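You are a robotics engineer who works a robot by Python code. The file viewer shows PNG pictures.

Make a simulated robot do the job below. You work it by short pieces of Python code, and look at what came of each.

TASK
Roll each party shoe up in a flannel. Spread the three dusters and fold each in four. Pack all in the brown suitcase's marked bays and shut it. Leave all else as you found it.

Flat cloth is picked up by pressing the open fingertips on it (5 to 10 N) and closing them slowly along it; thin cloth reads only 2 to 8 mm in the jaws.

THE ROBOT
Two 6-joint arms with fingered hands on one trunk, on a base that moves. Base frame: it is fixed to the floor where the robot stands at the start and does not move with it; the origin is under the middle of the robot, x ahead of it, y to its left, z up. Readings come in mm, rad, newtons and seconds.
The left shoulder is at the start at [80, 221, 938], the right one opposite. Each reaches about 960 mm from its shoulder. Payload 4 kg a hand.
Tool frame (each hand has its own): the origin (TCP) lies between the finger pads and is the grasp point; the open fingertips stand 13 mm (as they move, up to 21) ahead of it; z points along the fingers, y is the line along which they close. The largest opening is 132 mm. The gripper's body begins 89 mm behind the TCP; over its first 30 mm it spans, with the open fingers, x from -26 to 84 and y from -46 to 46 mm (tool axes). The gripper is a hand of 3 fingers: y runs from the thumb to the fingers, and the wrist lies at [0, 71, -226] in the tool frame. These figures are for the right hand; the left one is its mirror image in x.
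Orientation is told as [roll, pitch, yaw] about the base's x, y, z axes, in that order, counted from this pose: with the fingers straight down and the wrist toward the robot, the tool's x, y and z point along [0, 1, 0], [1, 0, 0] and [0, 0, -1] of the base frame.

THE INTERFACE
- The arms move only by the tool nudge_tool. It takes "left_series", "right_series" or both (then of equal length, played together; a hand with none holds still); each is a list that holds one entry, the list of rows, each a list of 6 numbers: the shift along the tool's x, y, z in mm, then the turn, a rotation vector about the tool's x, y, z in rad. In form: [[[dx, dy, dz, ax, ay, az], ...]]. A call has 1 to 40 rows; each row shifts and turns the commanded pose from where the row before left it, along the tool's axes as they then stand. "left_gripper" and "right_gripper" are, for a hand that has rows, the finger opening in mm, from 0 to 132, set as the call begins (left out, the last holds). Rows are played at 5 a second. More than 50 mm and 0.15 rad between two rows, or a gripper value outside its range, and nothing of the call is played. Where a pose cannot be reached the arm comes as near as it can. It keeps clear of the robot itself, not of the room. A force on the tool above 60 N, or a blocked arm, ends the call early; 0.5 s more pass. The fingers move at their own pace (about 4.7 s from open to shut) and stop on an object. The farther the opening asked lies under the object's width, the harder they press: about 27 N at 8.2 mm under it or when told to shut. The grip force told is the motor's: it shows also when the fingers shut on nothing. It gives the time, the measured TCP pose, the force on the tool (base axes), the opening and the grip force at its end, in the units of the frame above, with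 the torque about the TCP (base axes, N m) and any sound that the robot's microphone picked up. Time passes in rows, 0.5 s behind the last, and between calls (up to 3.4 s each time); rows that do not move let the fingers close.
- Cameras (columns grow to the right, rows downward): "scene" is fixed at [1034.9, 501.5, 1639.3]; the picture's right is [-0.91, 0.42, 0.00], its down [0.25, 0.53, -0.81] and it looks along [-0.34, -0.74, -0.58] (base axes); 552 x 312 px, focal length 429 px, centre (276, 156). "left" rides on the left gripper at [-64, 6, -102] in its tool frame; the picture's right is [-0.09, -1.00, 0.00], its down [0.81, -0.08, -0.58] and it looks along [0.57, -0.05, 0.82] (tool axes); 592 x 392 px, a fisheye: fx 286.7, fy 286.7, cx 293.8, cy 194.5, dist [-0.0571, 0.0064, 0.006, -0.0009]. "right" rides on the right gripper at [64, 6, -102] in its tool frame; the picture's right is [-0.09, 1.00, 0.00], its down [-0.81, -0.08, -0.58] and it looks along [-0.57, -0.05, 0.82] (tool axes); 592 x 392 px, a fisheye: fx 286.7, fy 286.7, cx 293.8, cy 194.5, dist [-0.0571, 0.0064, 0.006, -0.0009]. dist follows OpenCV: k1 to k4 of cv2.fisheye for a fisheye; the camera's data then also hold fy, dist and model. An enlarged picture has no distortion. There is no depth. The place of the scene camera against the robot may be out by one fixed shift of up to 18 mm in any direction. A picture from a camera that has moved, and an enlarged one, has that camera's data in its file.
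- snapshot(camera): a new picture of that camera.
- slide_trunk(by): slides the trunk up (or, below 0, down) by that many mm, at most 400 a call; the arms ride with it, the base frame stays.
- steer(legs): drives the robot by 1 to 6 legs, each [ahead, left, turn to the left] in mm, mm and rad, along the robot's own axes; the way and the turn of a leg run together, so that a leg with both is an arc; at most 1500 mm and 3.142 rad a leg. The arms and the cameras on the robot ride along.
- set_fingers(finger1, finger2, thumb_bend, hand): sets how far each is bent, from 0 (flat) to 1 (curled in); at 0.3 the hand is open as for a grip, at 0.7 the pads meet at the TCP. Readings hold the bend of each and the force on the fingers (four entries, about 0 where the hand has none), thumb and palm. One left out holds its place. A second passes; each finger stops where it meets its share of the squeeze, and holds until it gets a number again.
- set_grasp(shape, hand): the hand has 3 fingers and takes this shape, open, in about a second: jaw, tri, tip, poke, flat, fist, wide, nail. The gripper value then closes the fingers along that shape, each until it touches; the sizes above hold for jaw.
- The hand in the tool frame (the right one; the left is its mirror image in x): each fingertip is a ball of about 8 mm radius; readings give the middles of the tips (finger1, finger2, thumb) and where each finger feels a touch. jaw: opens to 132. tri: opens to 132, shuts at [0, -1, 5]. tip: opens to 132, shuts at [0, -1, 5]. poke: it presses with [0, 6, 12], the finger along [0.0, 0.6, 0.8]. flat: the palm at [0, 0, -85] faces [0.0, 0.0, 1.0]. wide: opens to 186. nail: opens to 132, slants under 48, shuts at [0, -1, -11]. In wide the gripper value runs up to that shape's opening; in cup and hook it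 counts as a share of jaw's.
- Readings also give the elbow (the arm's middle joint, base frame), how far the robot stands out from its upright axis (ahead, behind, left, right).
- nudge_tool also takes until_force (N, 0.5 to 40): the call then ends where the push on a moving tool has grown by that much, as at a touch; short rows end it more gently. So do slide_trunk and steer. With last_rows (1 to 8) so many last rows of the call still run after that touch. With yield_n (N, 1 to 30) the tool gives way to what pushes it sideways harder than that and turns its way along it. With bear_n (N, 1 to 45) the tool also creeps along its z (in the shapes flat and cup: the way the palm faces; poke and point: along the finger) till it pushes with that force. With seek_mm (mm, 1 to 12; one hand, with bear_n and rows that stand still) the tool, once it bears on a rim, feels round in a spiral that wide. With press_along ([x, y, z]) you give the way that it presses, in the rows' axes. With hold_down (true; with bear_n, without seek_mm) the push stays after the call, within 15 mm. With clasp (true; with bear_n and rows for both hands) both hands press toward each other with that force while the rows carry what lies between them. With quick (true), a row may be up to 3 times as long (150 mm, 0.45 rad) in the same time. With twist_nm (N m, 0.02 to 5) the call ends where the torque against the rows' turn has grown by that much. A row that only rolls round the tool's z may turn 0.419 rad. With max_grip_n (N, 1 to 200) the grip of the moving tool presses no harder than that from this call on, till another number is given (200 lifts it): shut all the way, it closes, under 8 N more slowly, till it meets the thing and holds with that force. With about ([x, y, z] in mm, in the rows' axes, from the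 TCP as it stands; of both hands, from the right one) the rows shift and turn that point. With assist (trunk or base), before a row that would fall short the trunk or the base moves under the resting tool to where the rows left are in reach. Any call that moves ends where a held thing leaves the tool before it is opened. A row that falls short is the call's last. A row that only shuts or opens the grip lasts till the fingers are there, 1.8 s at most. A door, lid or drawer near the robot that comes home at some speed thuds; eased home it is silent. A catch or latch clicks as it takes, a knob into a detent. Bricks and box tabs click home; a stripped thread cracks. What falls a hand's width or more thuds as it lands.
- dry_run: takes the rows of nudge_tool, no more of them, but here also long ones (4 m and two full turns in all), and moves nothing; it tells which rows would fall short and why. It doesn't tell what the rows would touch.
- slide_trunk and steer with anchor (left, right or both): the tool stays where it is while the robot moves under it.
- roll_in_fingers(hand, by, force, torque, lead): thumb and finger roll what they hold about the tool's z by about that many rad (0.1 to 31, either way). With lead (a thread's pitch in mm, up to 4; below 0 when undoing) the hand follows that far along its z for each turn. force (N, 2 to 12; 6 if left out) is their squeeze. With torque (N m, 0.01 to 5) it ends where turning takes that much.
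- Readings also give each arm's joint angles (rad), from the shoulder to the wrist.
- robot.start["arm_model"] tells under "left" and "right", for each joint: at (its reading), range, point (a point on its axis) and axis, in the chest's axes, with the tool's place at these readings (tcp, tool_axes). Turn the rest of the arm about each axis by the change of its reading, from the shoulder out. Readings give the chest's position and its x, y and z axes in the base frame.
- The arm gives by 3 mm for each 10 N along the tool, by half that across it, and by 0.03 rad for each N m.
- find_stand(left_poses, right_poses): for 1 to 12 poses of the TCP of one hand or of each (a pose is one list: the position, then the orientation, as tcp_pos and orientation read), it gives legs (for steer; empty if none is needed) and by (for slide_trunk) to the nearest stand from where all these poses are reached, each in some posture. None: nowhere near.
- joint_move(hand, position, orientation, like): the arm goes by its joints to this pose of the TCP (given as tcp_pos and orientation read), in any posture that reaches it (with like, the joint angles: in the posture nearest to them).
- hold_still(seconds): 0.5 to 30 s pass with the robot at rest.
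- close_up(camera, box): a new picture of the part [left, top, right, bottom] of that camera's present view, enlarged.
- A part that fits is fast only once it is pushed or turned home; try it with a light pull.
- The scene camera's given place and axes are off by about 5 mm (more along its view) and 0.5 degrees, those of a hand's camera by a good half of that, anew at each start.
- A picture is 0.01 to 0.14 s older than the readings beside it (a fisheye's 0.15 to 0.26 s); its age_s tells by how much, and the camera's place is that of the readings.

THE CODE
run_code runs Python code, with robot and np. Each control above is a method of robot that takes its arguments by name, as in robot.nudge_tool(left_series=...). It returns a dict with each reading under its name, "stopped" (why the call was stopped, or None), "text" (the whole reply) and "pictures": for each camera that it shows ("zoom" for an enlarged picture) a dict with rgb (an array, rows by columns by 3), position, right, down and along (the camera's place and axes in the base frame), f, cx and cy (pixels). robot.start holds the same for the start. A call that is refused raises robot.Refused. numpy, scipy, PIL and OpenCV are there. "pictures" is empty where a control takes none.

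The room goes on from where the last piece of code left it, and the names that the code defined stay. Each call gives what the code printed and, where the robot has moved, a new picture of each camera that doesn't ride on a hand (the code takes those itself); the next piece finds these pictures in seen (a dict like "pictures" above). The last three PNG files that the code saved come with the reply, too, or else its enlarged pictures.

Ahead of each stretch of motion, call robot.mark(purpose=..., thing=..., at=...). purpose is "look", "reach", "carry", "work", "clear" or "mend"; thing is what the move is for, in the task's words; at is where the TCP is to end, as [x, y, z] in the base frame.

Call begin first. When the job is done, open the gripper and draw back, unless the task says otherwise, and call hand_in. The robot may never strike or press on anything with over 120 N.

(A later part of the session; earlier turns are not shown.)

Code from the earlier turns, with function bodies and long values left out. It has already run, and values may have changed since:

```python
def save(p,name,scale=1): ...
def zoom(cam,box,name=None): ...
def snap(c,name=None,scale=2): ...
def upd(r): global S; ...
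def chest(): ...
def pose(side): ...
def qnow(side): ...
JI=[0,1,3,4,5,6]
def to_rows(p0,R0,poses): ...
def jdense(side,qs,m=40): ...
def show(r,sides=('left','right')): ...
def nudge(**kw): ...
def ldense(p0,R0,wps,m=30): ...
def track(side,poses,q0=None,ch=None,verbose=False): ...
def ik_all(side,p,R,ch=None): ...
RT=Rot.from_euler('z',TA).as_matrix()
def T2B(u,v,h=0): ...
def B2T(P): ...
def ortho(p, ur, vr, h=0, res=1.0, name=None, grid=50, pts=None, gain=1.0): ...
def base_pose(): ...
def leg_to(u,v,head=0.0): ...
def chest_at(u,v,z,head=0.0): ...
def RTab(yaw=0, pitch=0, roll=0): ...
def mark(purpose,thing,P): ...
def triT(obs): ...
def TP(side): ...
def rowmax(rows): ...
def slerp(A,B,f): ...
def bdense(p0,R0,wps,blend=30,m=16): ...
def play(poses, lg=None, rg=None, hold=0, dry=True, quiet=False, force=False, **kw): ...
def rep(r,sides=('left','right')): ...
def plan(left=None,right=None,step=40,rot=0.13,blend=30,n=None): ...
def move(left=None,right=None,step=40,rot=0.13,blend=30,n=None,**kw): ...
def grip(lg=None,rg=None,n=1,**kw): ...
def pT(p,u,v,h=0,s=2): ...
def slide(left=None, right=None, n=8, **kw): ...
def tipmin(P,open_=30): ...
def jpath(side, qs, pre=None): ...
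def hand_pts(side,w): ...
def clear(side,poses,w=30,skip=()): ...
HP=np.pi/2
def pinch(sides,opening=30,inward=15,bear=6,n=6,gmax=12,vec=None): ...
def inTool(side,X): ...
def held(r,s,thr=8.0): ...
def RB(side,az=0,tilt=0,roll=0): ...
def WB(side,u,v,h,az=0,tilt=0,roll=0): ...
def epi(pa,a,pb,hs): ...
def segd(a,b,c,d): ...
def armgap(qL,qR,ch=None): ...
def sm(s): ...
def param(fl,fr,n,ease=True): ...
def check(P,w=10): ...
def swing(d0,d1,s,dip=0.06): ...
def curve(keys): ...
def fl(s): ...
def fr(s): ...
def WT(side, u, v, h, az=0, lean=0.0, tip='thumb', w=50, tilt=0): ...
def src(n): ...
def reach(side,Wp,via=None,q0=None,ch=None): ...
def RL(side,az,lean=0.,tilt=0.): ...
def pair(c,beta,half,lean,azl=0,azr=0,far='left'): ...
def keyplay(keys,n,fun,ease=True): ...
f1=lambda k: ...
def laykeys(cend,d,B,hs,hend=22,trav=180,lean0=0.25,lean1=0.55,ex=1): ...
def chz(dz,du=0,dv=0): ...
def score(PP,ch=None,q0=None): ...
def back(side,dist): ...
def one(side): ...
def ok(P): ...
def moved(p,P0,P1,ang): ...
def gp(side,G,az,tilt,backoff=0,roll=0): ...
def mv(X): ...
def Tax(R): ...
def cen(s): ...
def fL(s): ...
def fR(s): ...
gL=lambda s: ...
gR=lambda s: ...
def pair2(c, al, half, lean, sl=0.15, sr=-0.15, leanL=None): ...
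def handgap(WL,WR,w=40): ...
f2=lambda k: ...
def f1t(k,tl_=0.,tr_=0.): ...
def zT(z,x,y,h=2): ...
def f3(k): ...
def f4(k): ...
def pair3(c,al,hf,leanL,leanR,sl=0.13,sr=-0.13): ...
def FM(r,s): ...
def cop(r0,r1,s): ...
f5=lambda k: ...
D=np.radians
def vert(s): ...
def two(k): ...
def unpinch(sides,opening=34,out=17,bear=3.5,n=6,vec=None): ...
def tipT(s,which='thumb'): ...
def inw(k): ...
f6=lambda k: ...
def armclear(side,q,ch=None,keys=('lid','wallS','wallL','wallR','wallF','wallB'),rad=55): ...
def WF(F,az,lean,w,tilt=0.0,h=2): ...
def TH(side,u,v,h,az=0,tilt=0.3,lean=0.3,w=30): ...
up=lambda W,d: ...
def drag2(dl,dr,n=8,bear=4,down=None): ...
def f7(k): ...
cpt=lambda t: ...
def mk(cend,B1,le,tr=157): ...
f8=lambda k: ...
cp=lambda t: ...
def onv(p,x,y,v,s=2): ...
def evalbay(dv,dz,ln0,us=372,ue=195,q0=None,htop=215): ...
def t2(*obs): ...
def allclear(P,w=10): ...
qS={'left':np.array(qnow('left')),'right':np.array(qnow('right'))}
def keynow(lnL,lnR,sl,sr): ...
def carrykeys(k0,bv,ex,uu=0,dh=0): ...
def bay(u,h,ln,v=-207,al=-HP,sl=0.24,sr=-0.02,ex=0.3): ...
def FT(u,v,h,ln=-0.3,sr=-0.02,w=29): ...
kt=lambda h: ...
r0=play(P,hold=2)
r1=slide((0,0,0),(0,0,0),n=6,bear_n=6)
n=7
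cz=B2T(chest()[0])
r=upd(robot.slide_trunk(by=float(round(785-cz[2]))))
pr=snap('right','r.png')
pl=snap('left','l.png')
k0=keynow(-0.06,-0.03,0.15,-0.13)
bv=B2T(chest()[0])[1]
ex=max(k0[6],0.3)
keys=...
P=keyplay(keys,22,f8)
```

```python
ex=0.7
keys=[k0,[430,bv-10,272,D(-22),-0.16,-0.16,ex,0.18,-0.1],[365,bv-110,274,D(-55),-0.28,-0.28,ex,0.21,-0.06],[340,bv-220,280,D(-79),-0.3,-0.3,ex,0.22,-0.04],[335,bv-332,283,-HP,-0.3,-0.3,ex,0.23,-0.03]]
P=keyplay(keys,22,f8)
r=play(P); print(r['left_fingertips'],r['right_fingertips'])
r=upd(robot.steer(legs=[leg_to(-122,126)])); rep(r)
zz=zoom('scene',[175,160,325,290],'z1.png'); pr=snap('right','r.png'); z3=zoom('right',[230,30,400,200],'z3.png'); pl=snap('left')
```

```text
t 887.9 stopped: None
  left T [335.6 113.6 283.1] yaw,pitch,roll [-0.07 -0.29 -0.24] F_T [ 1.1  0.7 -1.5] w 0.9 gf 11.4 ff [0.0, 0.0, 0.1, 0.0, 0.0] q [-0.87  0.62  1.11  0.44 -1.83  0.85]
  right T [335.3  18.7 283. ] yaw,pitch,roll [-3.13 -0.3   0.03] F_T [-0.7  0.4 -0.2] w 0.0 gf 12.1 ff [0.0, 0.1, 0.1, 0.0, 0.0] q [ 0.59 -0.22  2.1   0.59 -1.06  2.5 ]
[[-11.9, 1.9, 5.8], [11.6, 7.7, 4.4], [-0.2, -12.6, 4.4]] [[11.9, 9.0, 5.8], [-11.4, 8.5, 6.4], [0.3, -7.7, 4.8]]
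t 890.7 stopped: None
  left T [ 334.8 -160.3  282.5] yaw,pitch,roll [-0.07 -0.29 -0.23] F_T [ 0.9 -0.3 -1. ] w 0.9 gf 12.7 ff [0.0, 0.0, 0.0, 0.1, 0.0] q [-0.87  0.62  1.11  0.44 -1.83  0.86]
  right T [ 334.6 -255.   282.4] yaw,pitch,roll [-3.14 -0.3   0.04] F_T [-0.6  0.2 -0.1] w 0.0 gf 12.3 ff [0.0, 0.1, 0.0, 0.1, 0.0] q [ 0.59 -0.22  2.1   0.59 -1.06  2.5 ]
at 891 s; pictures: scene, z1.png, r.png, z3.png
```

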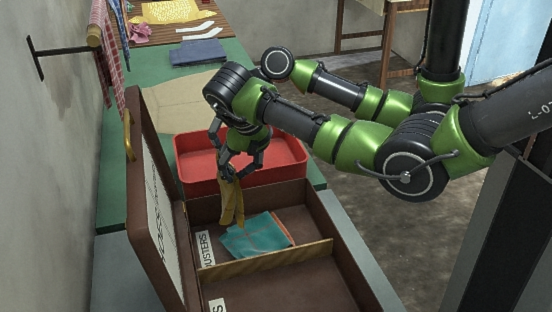

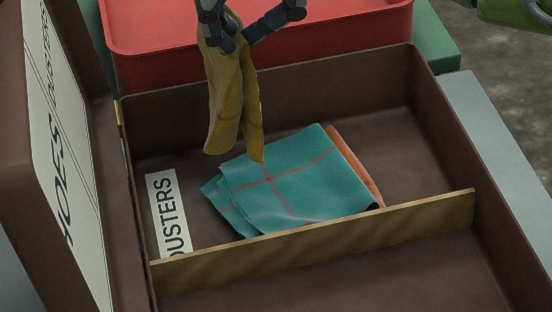

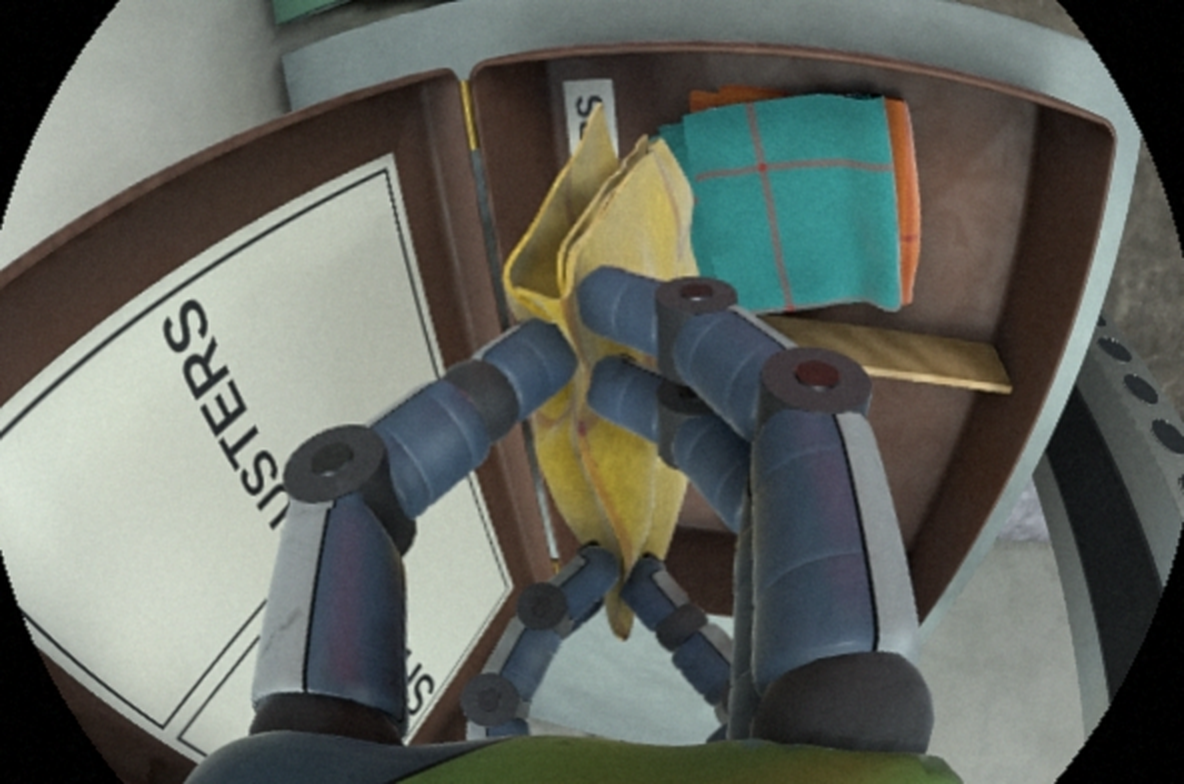

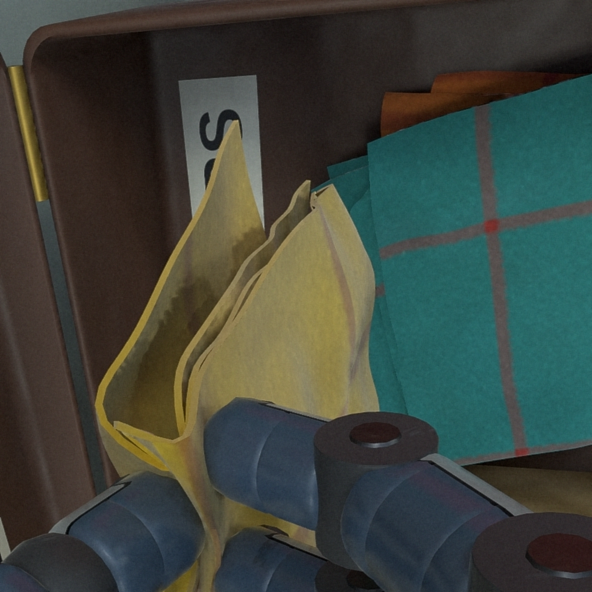

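```python
print(onv(zz,205,152,-140,1),onv(zz,260,162,-140,1))
mark('carry','yellow duster into the DUSTERS bay',T2B(236,-209,52))
r=upd(robot.slide_trunk(by=-60))
B=lambda u,h,ln,v: bay(u,h,ln,v=v,ex=0.7)
kA=[keynow(-0.3,-0.3,0.23,-0.03),B(372,208,-0.3,-207),B(396,178,-0.3,-207)]
PA=keyplay(kA,6,f8); r=play(PA)
zz=zoom('scene',[185,180,295,275],'z1.png')
kB=[B(396,178,-0.3,-207),B(364,156,-0.3,-207),B(330,131,-0.3,-207),B(292,101,-0.29,-208),B(268,82,-0.29,-208)]
PB=keyplay(kB,11,f8); r=play(PB)
zz=zoom('scene',[185,195,325,275],'z2.png'); pr=snap('right','r.png'); pl=snap('left','l.png')
```

```text
[ 368.8 -140.   162.6] [ 316.5 -140.   134.5]
t 894.3 stopped: None
  left T [ 396.1 -160.   177.7] yaw,pitch,roll [-0.07 -0.29 -0.25] F_T [ 1.  -0.7 -1.1] w 0.9 gf 12.1 ff [0.0, 0.1, 0.0, 0.0, 0.0] q [-0.8   0.81  0.63  0.42 -1.59  0.65]
  right T [ 396.1 -255.   177.8] yaw,pitch,roll [-3.13 -0.3   0.02] F_T [-0.9  0.8  0.1] w 0.0 gf 12.3 ff [0.1, 0.0, 0.0, 0.0, 0.1] q [ 0.49 -0.09  1.85  0.56 -0.9   2.5 ]
t 897.9 stopped: None
  left T [ 268.2 -160.    81.8] yaw,pitch,roll [-0.07 -0.28 -0.25] F_T [ 1. -1. -1.] w 0.9 gf 12.1 ff [0.1, 0.1, 0.1, 0.0, 0.0] q [-0.96  0.54  0.82  0.45 -1.46  0.77]
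  right T [ 268.3 -256.    82.7] yaw,pitch,roll [ 3.14 -0.29  0.02] F_T [-0.6  1.4 -0.1] w 0.0 gf 11.6 ff [0.0, 0.0, 0.0, 0.0, 0.1] q [ 0.74 -0.35  1.79  0.88 -0.83  2.  ]
at 898 s; pictures: scene, z2.png, r.png, l.png
```

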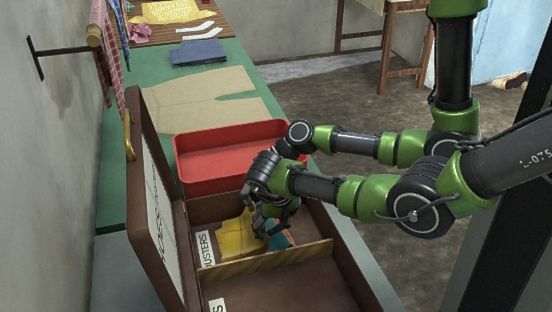

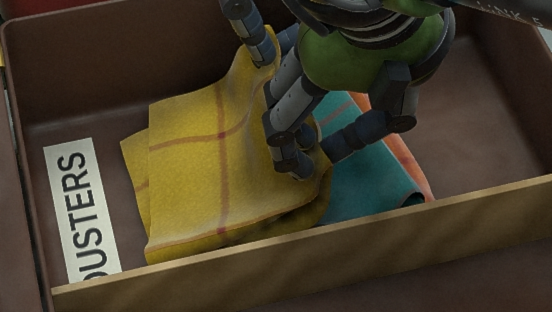

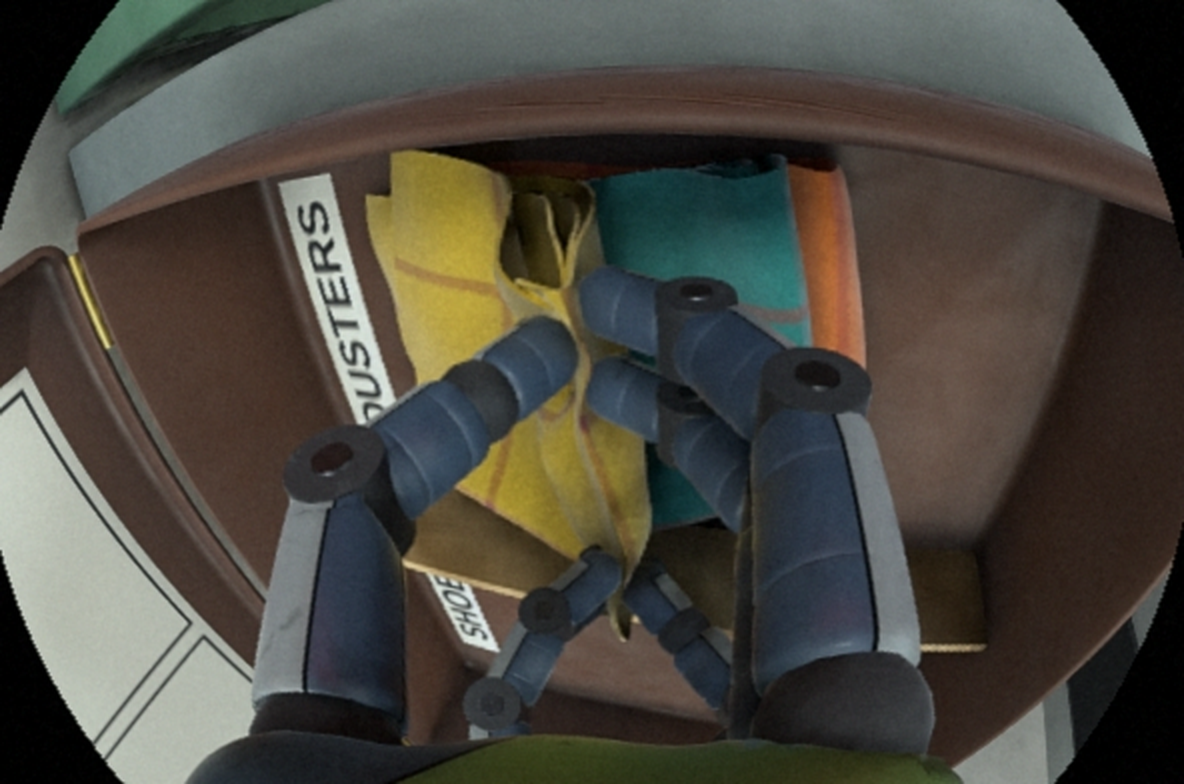

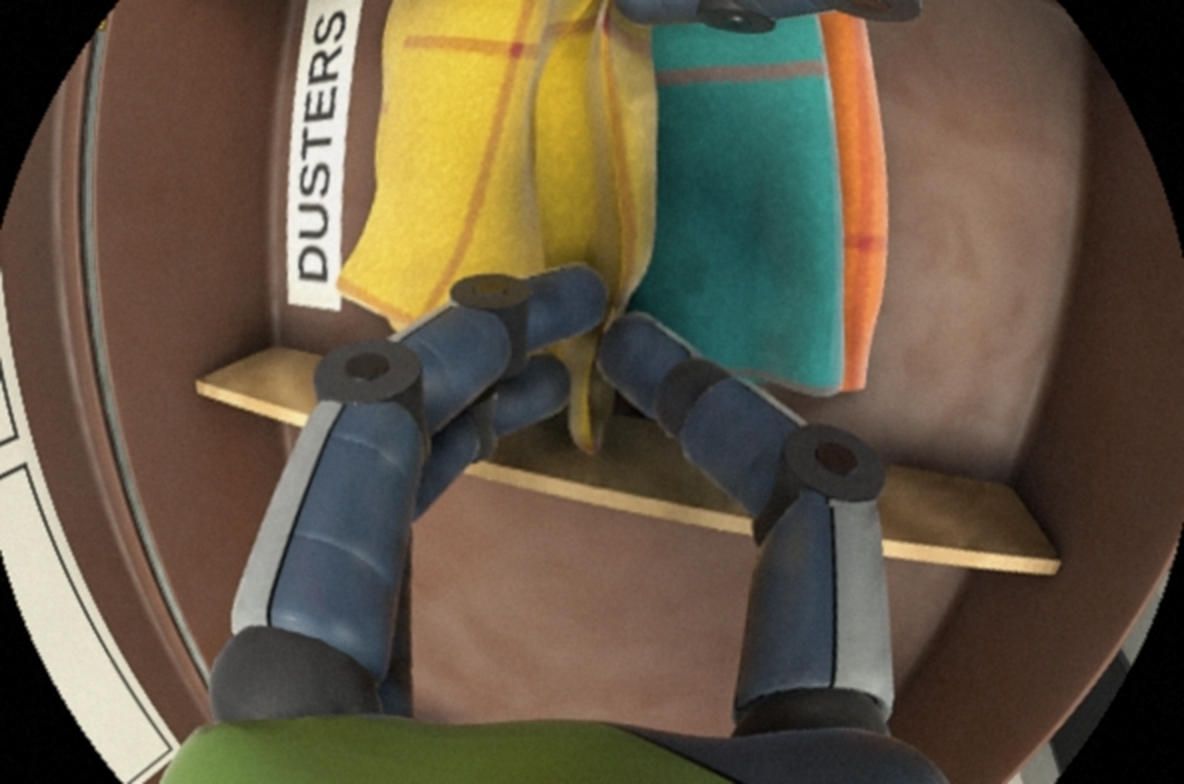

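```python
kC=[B(268,82,-0.29,-208),B(249,64,-0.3,-208),B(232,50,-0.31,-208)]
PC_=keyplay(kC,6,f8); print(allclear(PC_)); r=play(PC_,until_force=5)
zz=zoom('scene',[205,200,305,265],'z2.png'); pr=snap('right','r.png'); pl=snap('left','l.png')
```

```text
{'l:div': 19.3}
t 900.5 stopped: None
  left T [ 231.5 -159.9   50.3] yaw,pitch,roll [-0.07 -0.3  -0.25] F_T [ 2.  -1.  -0.9] w 0.9 gf 11.8 ff [0.0, 0.0, 0.0, 0.0, 0.0] q [-1.02  0.5   0.79  0.45 -1.36  0.8 ]
  right T [ 231.5 -256.6   50. ] yaw,pitch,roll [-3.13 -0.3   0.02] F_T [-0.5  1.4  0.3] w 0.0 gf 12.1 ff [0.0, 0.0, 0.1, 0.0, 0.0] q [ 0.86 -0.39  1.72  1.03 -0.87  1.76]
at 900 s; pictures: scene, z2.png, r.png, l.png
```

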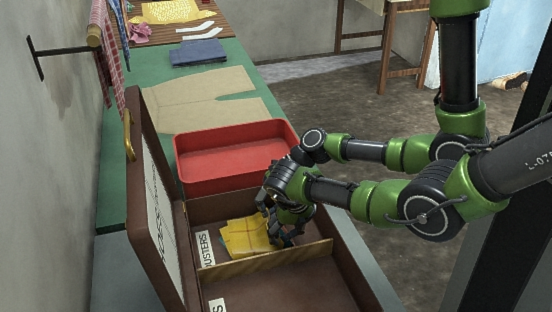

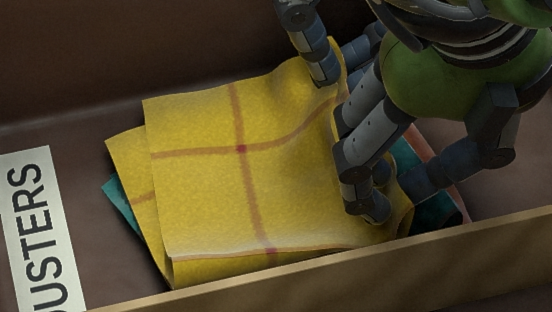

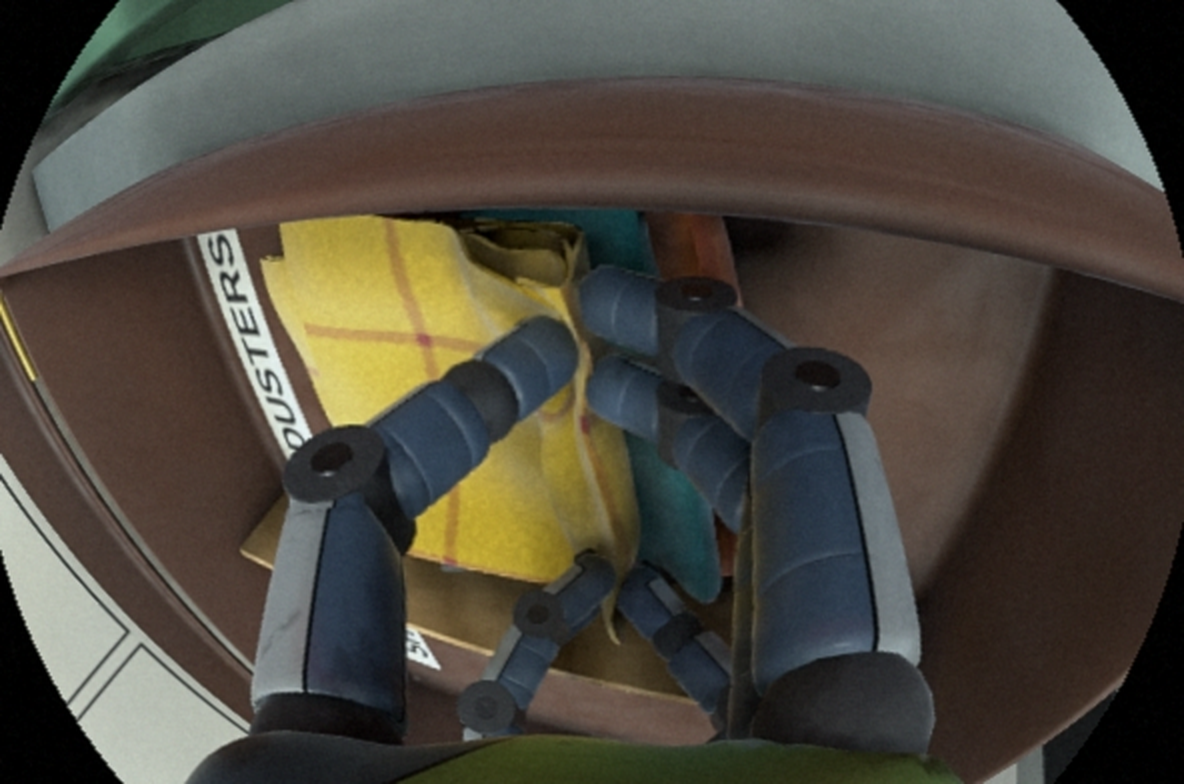

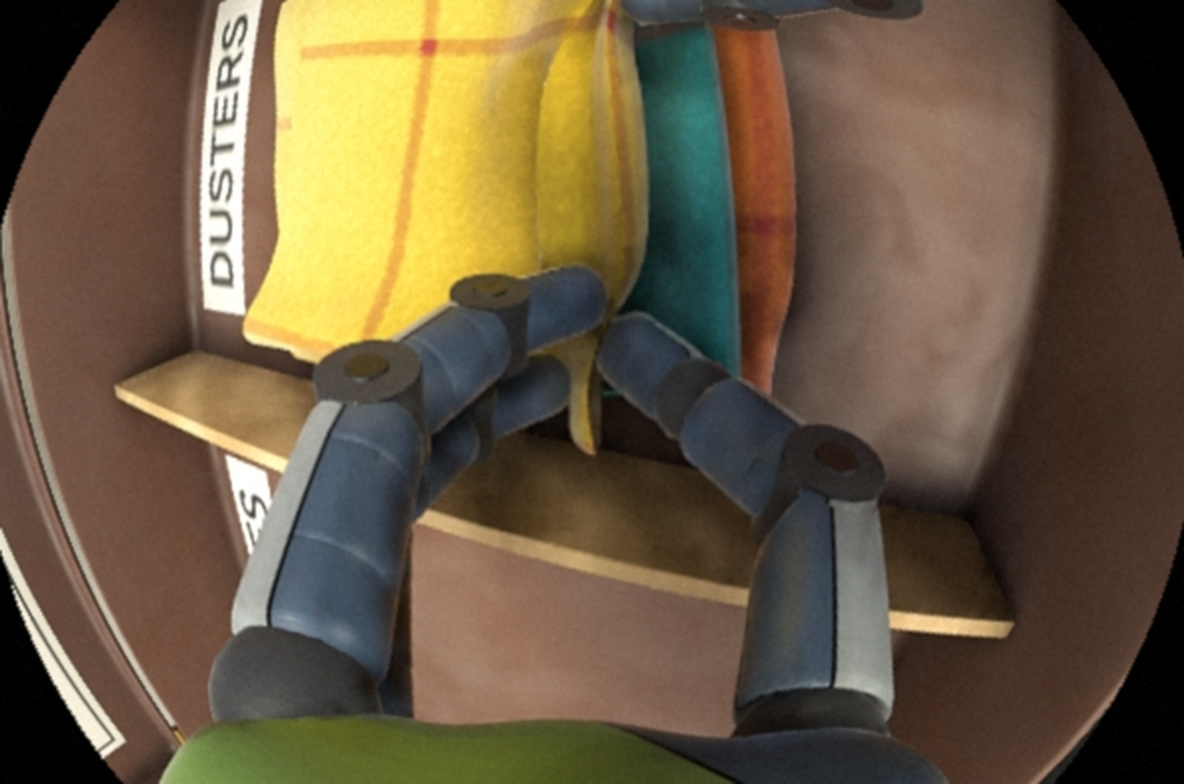

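```python
mark('clear','yellow duster',T2B(215,-208,148))
P={s:[(pose(s)[0]+RT@np.array(d),pose(s)[1]) for d in ((-1,0,1.),(-2,0,3.),(-4,0,5.),(-8,0,8.),(-13,0,13.),(-17,0,20.))] for s in ('left','right')}
print(allclear(P,28),ok(P))
if ok(P)[0]:
    r=play(P,lg=28,rg=28)
    cz=B2T(chest()[0])[2]; r=upd(robot.slide_trunk(by=float(int(803-cz)))); rep(r)
zz=zoom('scene',[205,200,305,265],'z2.png'); pr=snap('right','r.png'); pl=snap('left'); ortho(pl,(150,420),(-310,-100),h=32,res=0.4,name='o1.png',grid=25);
```

```text
{'l:div': 19.9, 'r:wallR': 24.3} (False, "right hand would fall short: row 4, 5, 6 (row 4: the arm would meet the robot's body; short by 4.0 mm and 0.0 rad; the last pose is in reach with the ")
at 900 s; pictures: scene, z2.png, r.png, o1.png
```

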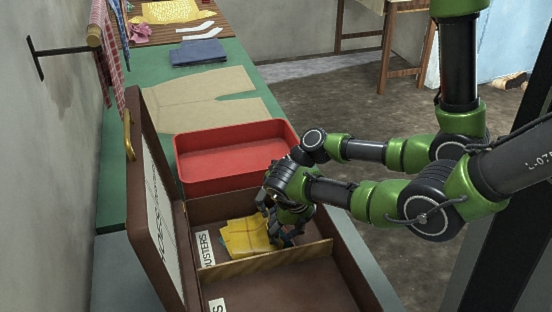

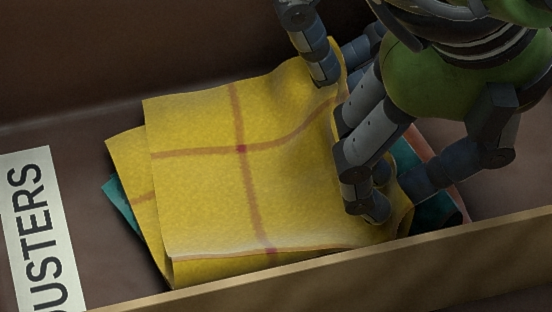

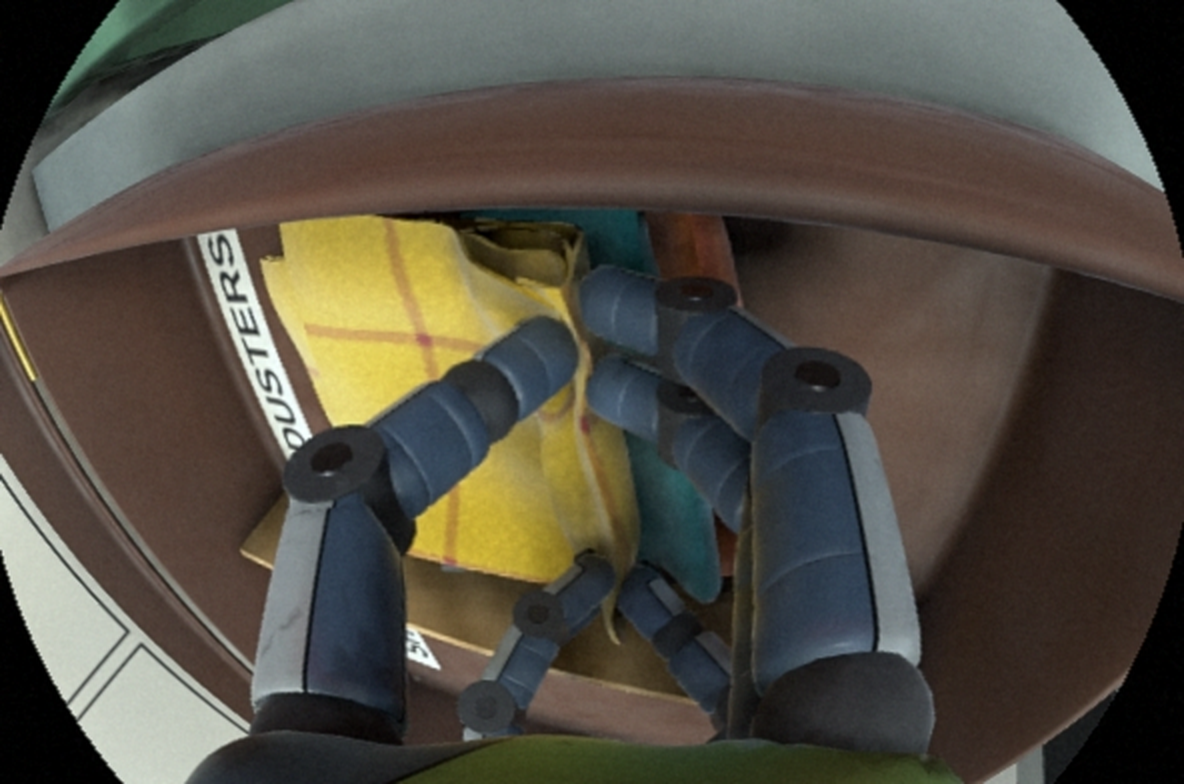

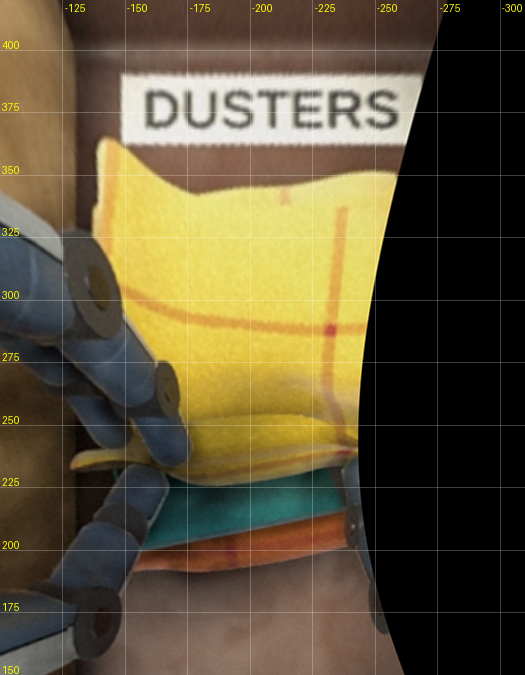

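```python
done=False
for dv,sc in ((-5,1.0),(-5,0.7),(0,0.4)):
    P={s:[(pose(s)[0]+RT@np.array([d[0]*sc,(dv*d[0]/-15. if s=='right' else 0),d[2]*sc]),pose(s)[1]) for d in ((-1,0,0.),(-3,0,1.),(-6,0,3.),(-9,0,5.),(-12,0,7.),(-15,0,10.))] for s in ('left','right')}
    o=ok(P); print(dv,sc,allclear(P,28),o)
    if o[0]: done=True; break
if done:
    r=play(P,lg=28,rg=28)
    cz=B2T(chest()[0])[2]; r=upd(robot.slide_trunk(by=float(int(803-cz)))); rep(r)
zz=zoom('scene',[205,200,305,265],'z2.png'); pr=snap('right','r.png'); pl=snap('left'); ortho(pl,(150,420),(-310,-100),h=32,res=0.4,name='o1.png',grid=25);
```

```text
-5 1.0 {'l:div': 19.6, 'r:wallR': 19.3} (True, 'every row is in reach')
t 902.1 stopped: None
  left T [ 217.1 -159.6   60.1] yaw,pitch,roll [-0.07 -0.3  -0.25] F_T [ 1.2  0.6 -1.1] w 28.7 gf 0.1 ff [0.1, 0.0, 0.0, 0.0, 0.0] q [-1.04  0.45  0.9   0.44 -1.4   0.84]
  right T [ 216.4 -261.7   59.3] yaw,pitch,roll [-3.13 -0.3   0.02] F_T [-0.4  0.  -0.4] w 28.7 gf 0.1 ff [0.1, 0.0, 0.1, 0.0, 0.0] q [ 0.93 -0.41  1.76  1.02 -0.93  1.74]
t 903.7 stopped: None
  left T [ 216.7 -159.9  137.9] yaw,pitch,roll [-0.07 -0.3  -0.25] F_T [ 0.9  0.3 -0.8] w 28.7 gf 0.1 ff [0.0, 0.0, 0.1, 0.1, 0.0] q [-1.04  0.45  0.9   0.44 -1.41  0.84]
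  right T [ 216.6 -261.6  137.2] yaw,pitch,roll [-3.13 -0.3   0.01] F_T [-0.4 -0.6 -0.2] w 28.7 gf 0.1 ff [0.1, 0.0, 0.0, 0.1, 0.0] q [ 0.93 -0.41  1.76  1.02 -0.93  1.74]
at 904 s; pictures: scene, z2.png, r.png, o1.png
```

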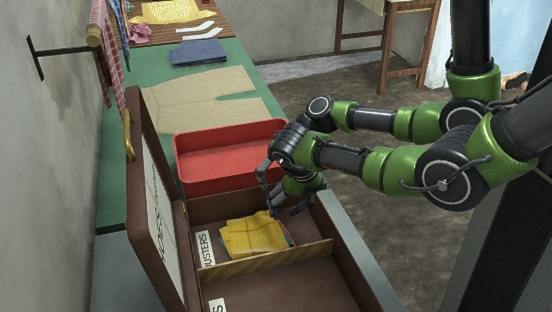

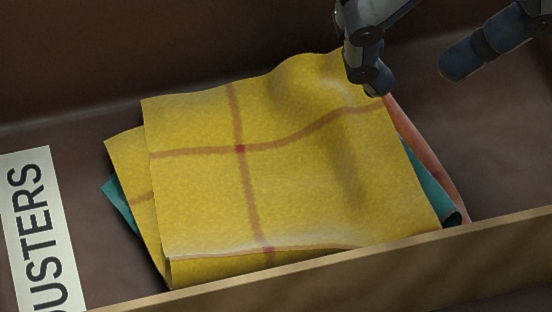

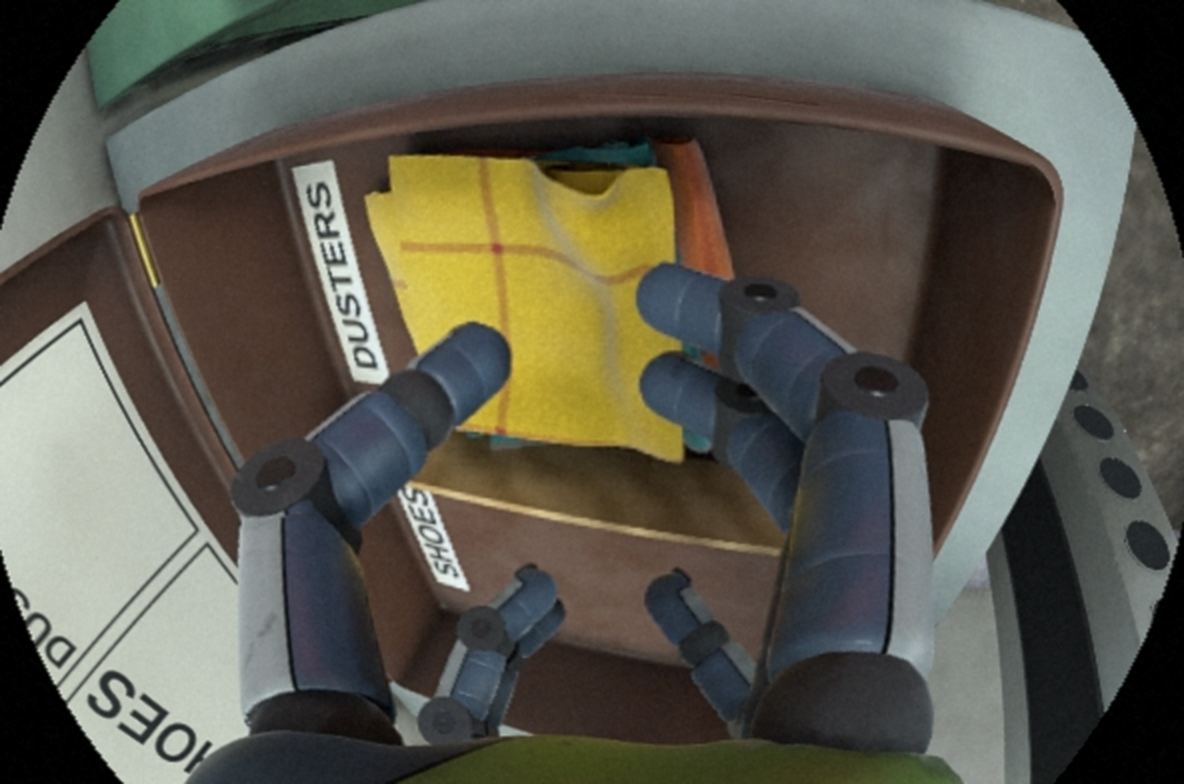

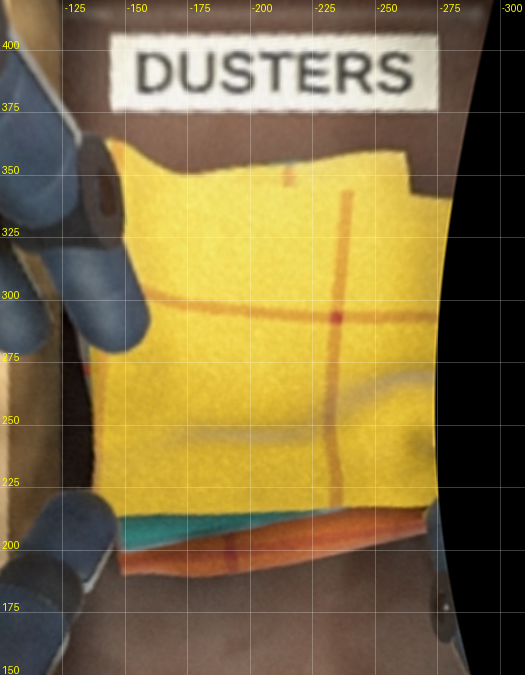

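```python
print('wave',triT([(pr,585/2,197/2),(zz,303,54)]))
print('top far corner',triT([(pr,389/2,156/2),(zz,141,98)]))
print('bottom far corner',triT([(pr,366/2,196/2),(zz,104,140)]))
print('cross',triT([(pr,497/2,248/2),(zz,240,148)]))
print('near stripe',triT([(pr,500/2,432/2),(zz,269,250)]))
z3=zoom('right',[170,50,390,250],'z3.png'); save(pl,'l.png',2)
```

```text
wave (array([ 242.6, -270.1,   50.7]), array([0.4, 0.4]))
top far corner (array([ 336.7, -285.7,   28.9]), array([2.5, 2.5]))
bottom far corner (array([ 361.9, -265.7,   21.4]), array([2.1, 2.1]))
cross (array([ 291.6, -236.9,   23.2]), array([3.7, 3.7]))
near stripe (array([ 298.3, -144.6,   40.6]), array([4.8, 4.8]))
at 904 s; pictures: z3.png, l.png
```

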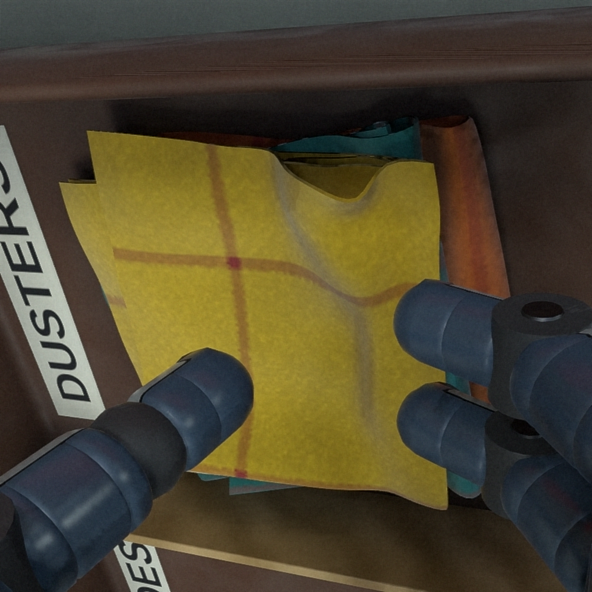

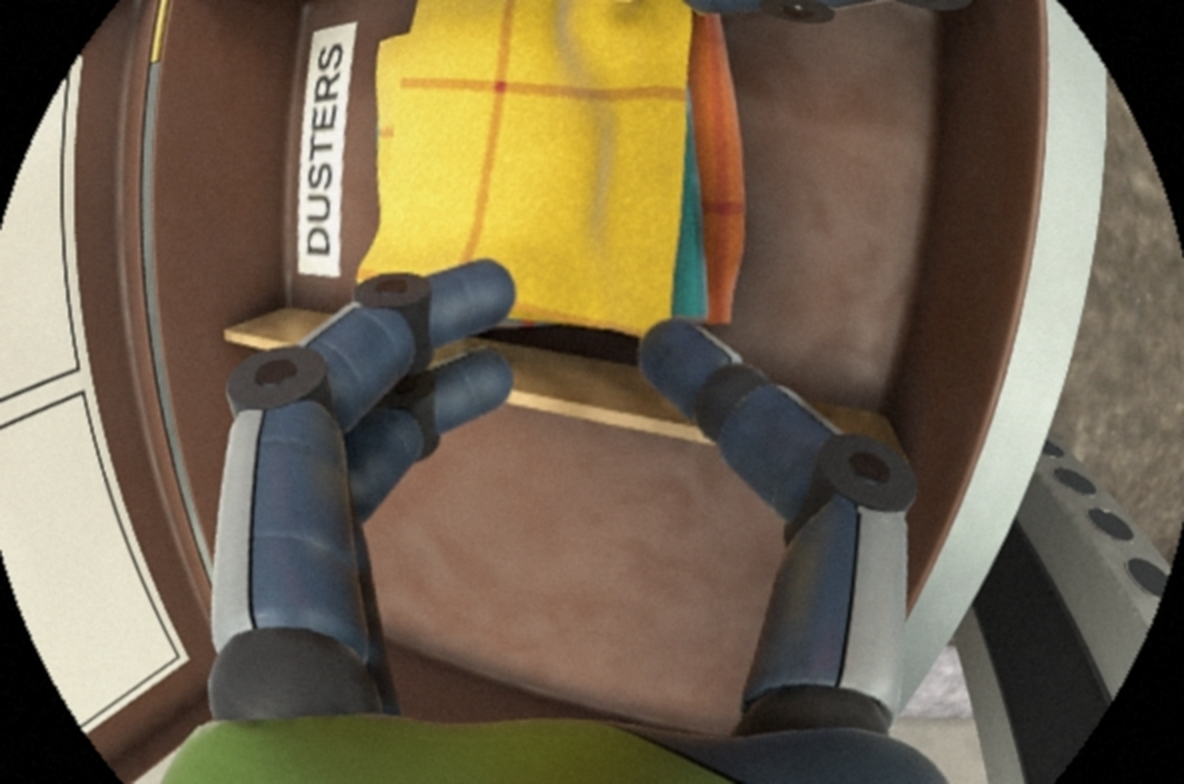

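```python
cz=B2T(chest()[0]); print(cz)
q0s={'left':np.array(qS['left']),'right':np.array(qS['right'])}
q0s['left'][JI]=[-0.24,-0.33,1.92,0.67,-1.33,1.68]; q0s['right'][JI]=[-0.52,0.26,1.29,0.68,-1.32,2.05]
def turnpath(s,u,v,az1,hs=(140,24)):
    return [(T2B(u,v,hs[0]),RL(s,a)) for a in np.linspace(0,az1,7)]+[(T2B(u,v,hs[1]),RL(s,az1))]
for bv in (380,450,520):
  for hz in (720,780):
    ch=chz(hz-cz[2],0,bv-cz[1])
    for s,v in (('left',607),('right',297)):
        o=[]
        for az in (-HP,HP):
            Q,e=track(s,turnpath(s,190,v,az),q0s[s],ch); o.append((round(e,1),Q[-2][JI].round(2).tolist(),Q[-1][JI].round(2).tolist()))
        print(bv,hz,s,o)
```

```text
[-123.357  124.016  802.4  ]
380 720 left [(np.float64(199.9), [0.02, -0.2, 2.03, -0.02, -2.01, -0.03], [0.02, -0.17, 1.57, -0.01, -2.01, -0.02]), (np.float64(29.0), [0.04, -0.59, 2.21, 0.03, -0.92, 3.0], [0.04, -0.52, 1.83, 0.04, -0.61, 3.0])]
380 720 right [(np.float64(329.4), [-0.69, -0.37, 2.13, -0.45, -1.22, 3.0], [-0.71, -0.31, 1.76, -0.53, -0.96, 3.0]), (np.float64(155.5), [-0.4, -0.11, 1.91, 0.39, -2.01, 0.61], [-0.42, -0.09, 1.49, 0.3, -2.01, 0.47])]
380 780 left [(np.float64(108.1), [0.02, -0.2, 1.79, -0.01, -2.01, -0.02], [0.02, -0.11, 1.32, -0.01, -1.91, -0.02]), (np.float64(26.8), [0.04, -0.57, 2.02, 0.04, -0.76, 3.0], [0.04, -0.45, 1.59, 0.06, -0.44, 3.0])]
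380 780 right [(np.float64(370.5), [-0.7, -0.35, 1.95, -0.48, -1.08, 3.0], [-0.74, -0.24, 1.53, -0.61, -0.84, 3.0]), (np.float64(77.8), [-0.42, -0.12, 1.7, 0.33, -2.01, 0.53], [-0.42, -0.02, 1.24, 0.28, -1.86, 0.41])]
450 720 left [(np.float64(188.3), [-0.19, -0.18, 2.0, 0.21, -2.01, 0.31], [-0.21, -0.15, 1.55, 0.15, -2.01, 0.23]), (np.float64(222.4), [-0.37, -0.53, 2.2, -0.27, -1.03, 3.0], [-0.38, -0.46, 1.83, -0.36, -0.74, 3.0])]
450 720 right [(np.float64(228.6), [-0.39, -0.52, 2.2, -0.29, -1.04, 3.0], [-0.4, -0.46, 1.83, -0.37, -0.75, 3.0]), (np.float64(188.3), [-0.2, -0.17, 2.0, 0.21, -2.01, 0.33], [-0.22, -0.15, 1.55, 0.16, -2.01, 0.25])]
450 780 left [(np.float64(100.5), [-0.2, -0.18, 1.77, 0.17, -2.01, 0.27], [-0.21, -0.09, 1.3, 0.14, -1.9, 0.21]), (np.float64(257.8), [-0.38, -0.5, 2.02, -0.31, -0.88, 3.0], [-0.4, -0.39, 1.61, -0.44, -0.61, 3.0])]
450 780 right [(np.float64(264.4), [-0.4, -0.5, 2.02, -0.32, -0.89, 3.0], [-0.42, -0.38, 1.61, -0.45, -0.62, 3.0]), (np.float64(100.6), [-0.21, -0.17, 1.76, 0.18, -2.01, 0.28], [-0.22, -0.08, 1.3, 0.15, -1.9, 0.22])]
520 720 left [(np.float64(156.1), [-0.39, -0.12, 1.92, 0.38, -2.01, 0.6], [-0.41, -0.09, 1.5, 0.3, -2.01, 0.46]), (np.float64(327.1), [-0.68, -0.38, 2.13, -0.44, -1.21, 3.0], [-0.7, -0.32, 1.77, -0.53, -0.95, 3.0])]
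520 720 right [(np.float64(37.4), [0.01, -0.59, 2.21, 0.01, -0.92, 3.0], [0.02, -0.52, 1.83, 0.02, -0.61, 3.0]), (np.float64(201.2), [0.01, -0.19, 2.03, -0.01, -2.01, -0.01], [0.01, -0.17, 1.57, -0.01, -2.01, -0.01])]
520 780 left [(np.float64(78.2), [-0.41, -0.12, 1.7, 0.33, -2.01, 0.52], [-0.41, -0.03, 1.24, 0.27, -1.86, 0.4]), (np.float64(368.3), [-0.69, -0.36, 1.95, -0.48, -1.07, 3.0], [-0.72, -0.24, 1.54, -0.61, -0.83, 3.0])]
520 780 right [(np.float64(36.1), [0.02, -0.57, 2.02, 0.02, -0.76, 3.0], [0.02, -0.45, 1.6, 0.03, -0.45, 3.0]), (np.float64(109.2), [0.01, -0.19, 1.79, -0.01, -2.01, -0.01], [0.01, -0.1, 1.32, -0.01, -1.92, -0.01])]
at 904 s; pictures: none, as the robot has not moved
```

```python
for bv in (124,180):
  for hz in (680,720,760):
    ch=chz(hz-cz[2],0,bv-cz[1])
    for s,v,vt in (('left',607,60),('right',297,-42)):
        path=[(T2B(190,v,150),RL(s,a)) for a in np.linspace(0,HP,7)]+[(T2B(190,v,24),RL(s,HP)),(T2B(190,v,170),RL(s,HP))]
        path+=[(T2B(190+88*t,v+(vt-v)*t,180),RL(s,HP*(1-t))) for t in np.linspace(0,1,9)]+[(T2B(278,vt,29),RL(s,0))]
        Q,e=track(s,path,q0s[s],ch); print(bv,hz,s,round(e,1),'q5',np.abs(Q[:,JI[4]]).max().round(2),'q6',np.abs(Q[:,JI[5]]).max().round(2),Q[7][JI].round(2),Q[-1][JI].round(2))
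```

```text
124 680 left 163.3 q5 2.01 q6 2.35 [ 1.01 -0.18  1.7   0.63 -1.18  1.99] [-0.58  0.03  1.5   0.62 -1.17  2.02]
124 680 right 84.4 q5 2.01 q6 2.52 [-0.91  0.36  1.04  0.55 -1.84  0.94] [ 0.05 -0.14  1.68  0.7  -1.58  1.51]
124 720 left 116.7 q5 2.01 q6 2.29 [ 1.01 -0.16  1.56  0.66 -1.09  1.91] [-0.58  0.05  1.35  0.66 -1.07  1.93]
124 720 right 49.2 q5 2.01 q6 2.47 [-0.91  0.42  0.83  0.54 -1.71  0.86] [ 0.05 -0.12  1.54  0.7  -1.49  1.44]
124 760 left 71.7 q5 2.01 q6 2.22 [ 1.01 -0.12  1.4   0.71 -0.99  1.82] [-0.58  0.09  1.18  0.71 -0.97  1.84]
124 760 right 12.9 q5 2.01 q6 2.42 [-0.91  0.54  0.48  0.53 -1.51  0.74] [ 0.05 -0.09  1.38  0.71 -1.39  1.36]
180 680 left 146.6 q5 2.01 q6 2.51 [ 0.9  -0.3   1.8   0.6  -1.1   2.08] [-0.7   0.12  1.39  0.59 -1.1   2.1 ]
180 680 right 120.6 q5 2.01 q6 2.44 [-0.83  0.22  1.24  0.53 -1.93  0.9 ] [ 0.22 -0.12  1.66  0.68 -1.69  1.38]
180 720 left 101.8 q5 2.01 q6 2.46 [ 0.9  -0.28  1.66  0.64 -1.01  2.  ] [-0.7   0.15  1.24  0.63 -0.99  2.02]
180 720 right 83.0 q5 2.01 q6 2.39 [-0.83  0.26  1.07  0.51 -1.81  0.83] [ 0.22 -0.1   1.52  0.68 -1.59  1.31]
180 760 left 59.0 q5 2.01 q6 2.4 [ 0.9  -0.24  1.51  0.69 -0.91  1.91] [-0.7   0.19  1.05  0.7  -0.88  1.91]
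180 760 right 44.9 q5 2.01 q6 2.33 [-0.83  0.32  0.85  0.5  -1.67  0.76] [ 0.22 -0.07  1.36  0.68 -1.5   1.23]
at 904 s; pictures: none, as the robot has not moved
```

```python
def kp(s,keys,n):
    return keyplay(keys,n,lambda k:{s:(T2B(*k[:3]),RL(s,k[3],k[4] if len(k)>4 else 0.,k[5] if len(k)>5 else 0.))})[s]
for hz in (725,745):
    ch=chz(hz-cz[2]); ch2=chz(805-cz[2]); dz=805-hz
    for s,v,keys in (('left',607,[[190,607,24+dz,HP],[215,580,135,D(60)],[250,480,160,D(20)],[275,330,165,0],[278,60,165,0]]),('right',297,[[190,297,24+dz,HP],[205,285,125,D(60)],[240,240,158,D(22)],[270,120,165,0],[278,-42,165,0]])):
        path=[(T2B(190,v,95),RL(s,a)) for a in np.linspace(0,HP,7)]+[(T2B(190,v,24),RL(s,HP))]
        Q,e=track(s,path,q0s[s],ch); print(hz,s,'grasp',round(e,1),Q[-2][JI].round(2),Q[-1][JI].round(2))
        Q2,e=track(s,kp(s,keys,20),Q[-1],ch2); print('   carry',round(e,1),'q5',np.abs(Q2[:,JI[4]]).max().round(2),'q6',np.abs(Q2[:,JI[5]]).max().round(2))
        Q3,e=track(s,[(T2B(278,keys[-1][1],h),RL(s,0)) for h in (120,70,29)],Q2[-1],ch2); print('   place',round(e,1),Q3[-1][JI].round(2))
```

```text
725 left grasp 49.7 [ 1.01 -0.19  1.78  0.61 -1.24  2.03] [ 1.01 -0.15  1.54  0.67 -1.08  1.9 ]
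   carry 0.0 q5 1.76 q6 2.04
   place 0.1 [-0.58  0.17  0.94  0.8  -0.85  1.69]
725 right grasp 0.1 [-0.91  0.34  1.15  0.57 -1.91  0.99] [-0.91  0.43  0.8   0.54 -1.69  0.85]
   carry 0.1 q5 1.64 q6 1.95
   place 0.1 [ 0.05 -0.03  1.17  0.73 -1.28  1.26]
745 left grasp 28.0 [ 1.01 -0.18  1.72  0.62 -1.19  2.  ] [ 1.01 -0.14  1.46  0.69 -1.03  1.86]
   carry 0.0 q5 1.76 q6 2.04
   place 0.1 [-0.58  0.17  0.94  0.8  -0.85  1.69]
745 right grasp 0.1 [-0.91  0.36  1.07  0.56 -1.86  0.95] [-0.91  0.48  0.65  0.53 -1.6   0.79]
   carry 0.1 q5 1.61 q6 1.95
   place 0.1 [ 0.05 -0.03  1.17  0.73 -1.28  1.26]
at 904 s; pictures: none, as the robot has not moved
```

```python
kl0=[*TP('left'),-HP,-0.3,0.24]
Pl=kp('left',[kl0,[240,-70,165,D(-68),-0.2,0.18],[262,120,180,D(-22),-0.05,0.05],[250,360,180,D(25),0,0],[215,530,175,D(65),0,0],[190,610,170,HP,0,0]],30)
Pr=plan(right=[FT(270,-252,90),FT(290,-250,40)],step=20,n=14)['right']
P={'left':Pl,'right':[pose('right')]*6+Pr+[Pr[-1]]*(30-6-len(Pr))}
print(len(P['right']),score(P),allclear(P,30),ok(P),min(handgap(a,b,30) for a,b in zip(P['left'],P['right'])),rowmax(to_rows(*pose('left'),Pl)))
print(min(handgap(a,b,60) for a,b in list(zip(P['left'],P['right']))[4:]))
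```

```text
30 {'left': (0.0, 'q5', 1.55, 'q6', 2.03, 'elb', 0.96), 'right': (0.1, 'q5', 0.92, 'q6', 1.86, 'elb', 1.32)} {} (True, 'every row is in reach') 25.0 (np.float64(32.86800654971298), np.float64(0.1336656310865206))
103.8
at 904 s; pictures: scene
```

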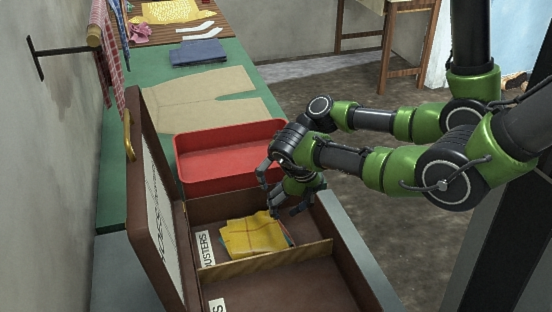

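```python
mark('mend','yellow duster, smoothing its top layer',FT(288,-250,23)[0])
r0=play(P,lg=120)
r1=move(right=[FT(288,-250,22.5)],step=7,hold=3)
print(np.array(r1['right_mean force'])-np.array(r0['right_force']))
zz=zoom('scene',[205,200,305,265],'z2.png'); pl=snap('left','l.png')
```

```text
t 911.0 stopped: None
  left T [192.1 609.5 169.9] yaw,pitch,roll [ 3.14 -0.   -0.01] F_T [ 1.3 -1.3 -2.1] w 118.7 gf 0.1 ff [0.1, 0.1, 0.0, 0.0, 0.0] q [ 1.01 -0.18  1.78  0.62 -1.24  2.03]
  right T [ 310.1 -249.8   59.9] yaw,pitch,roll [-3.14 -0.3   0.02] F_T [-0.3  0.1  0.5] w 28.7 gf 0.2 ff [0.0, 0.1, 0.0, 0.0, 0.0] q [ 0.62 -0.17  1.33  1.15 -0.58  1.7 ]
t 912.4 stopped: None
  right T [ 308.  -250.    42.1] yaw,pitch,roll [-3.14 -0.3   0.02] F_T [-0.6 -0.4  0.6] w 28.7 gf 0.1 ff [0.0, 0.0, 0.0, 0.1, 0.0] q [ 0.63 -0.15  1.25  1.24 -0.57  1.6 ]
  > left_mean force: [1.04, -1.69, -2.02]
  > right_mean force: [-0.63, -0.07, 0.55]
[-0.33 -0.17  0.05]
at 913 s; pictures: scene, z2.png, l.png
```

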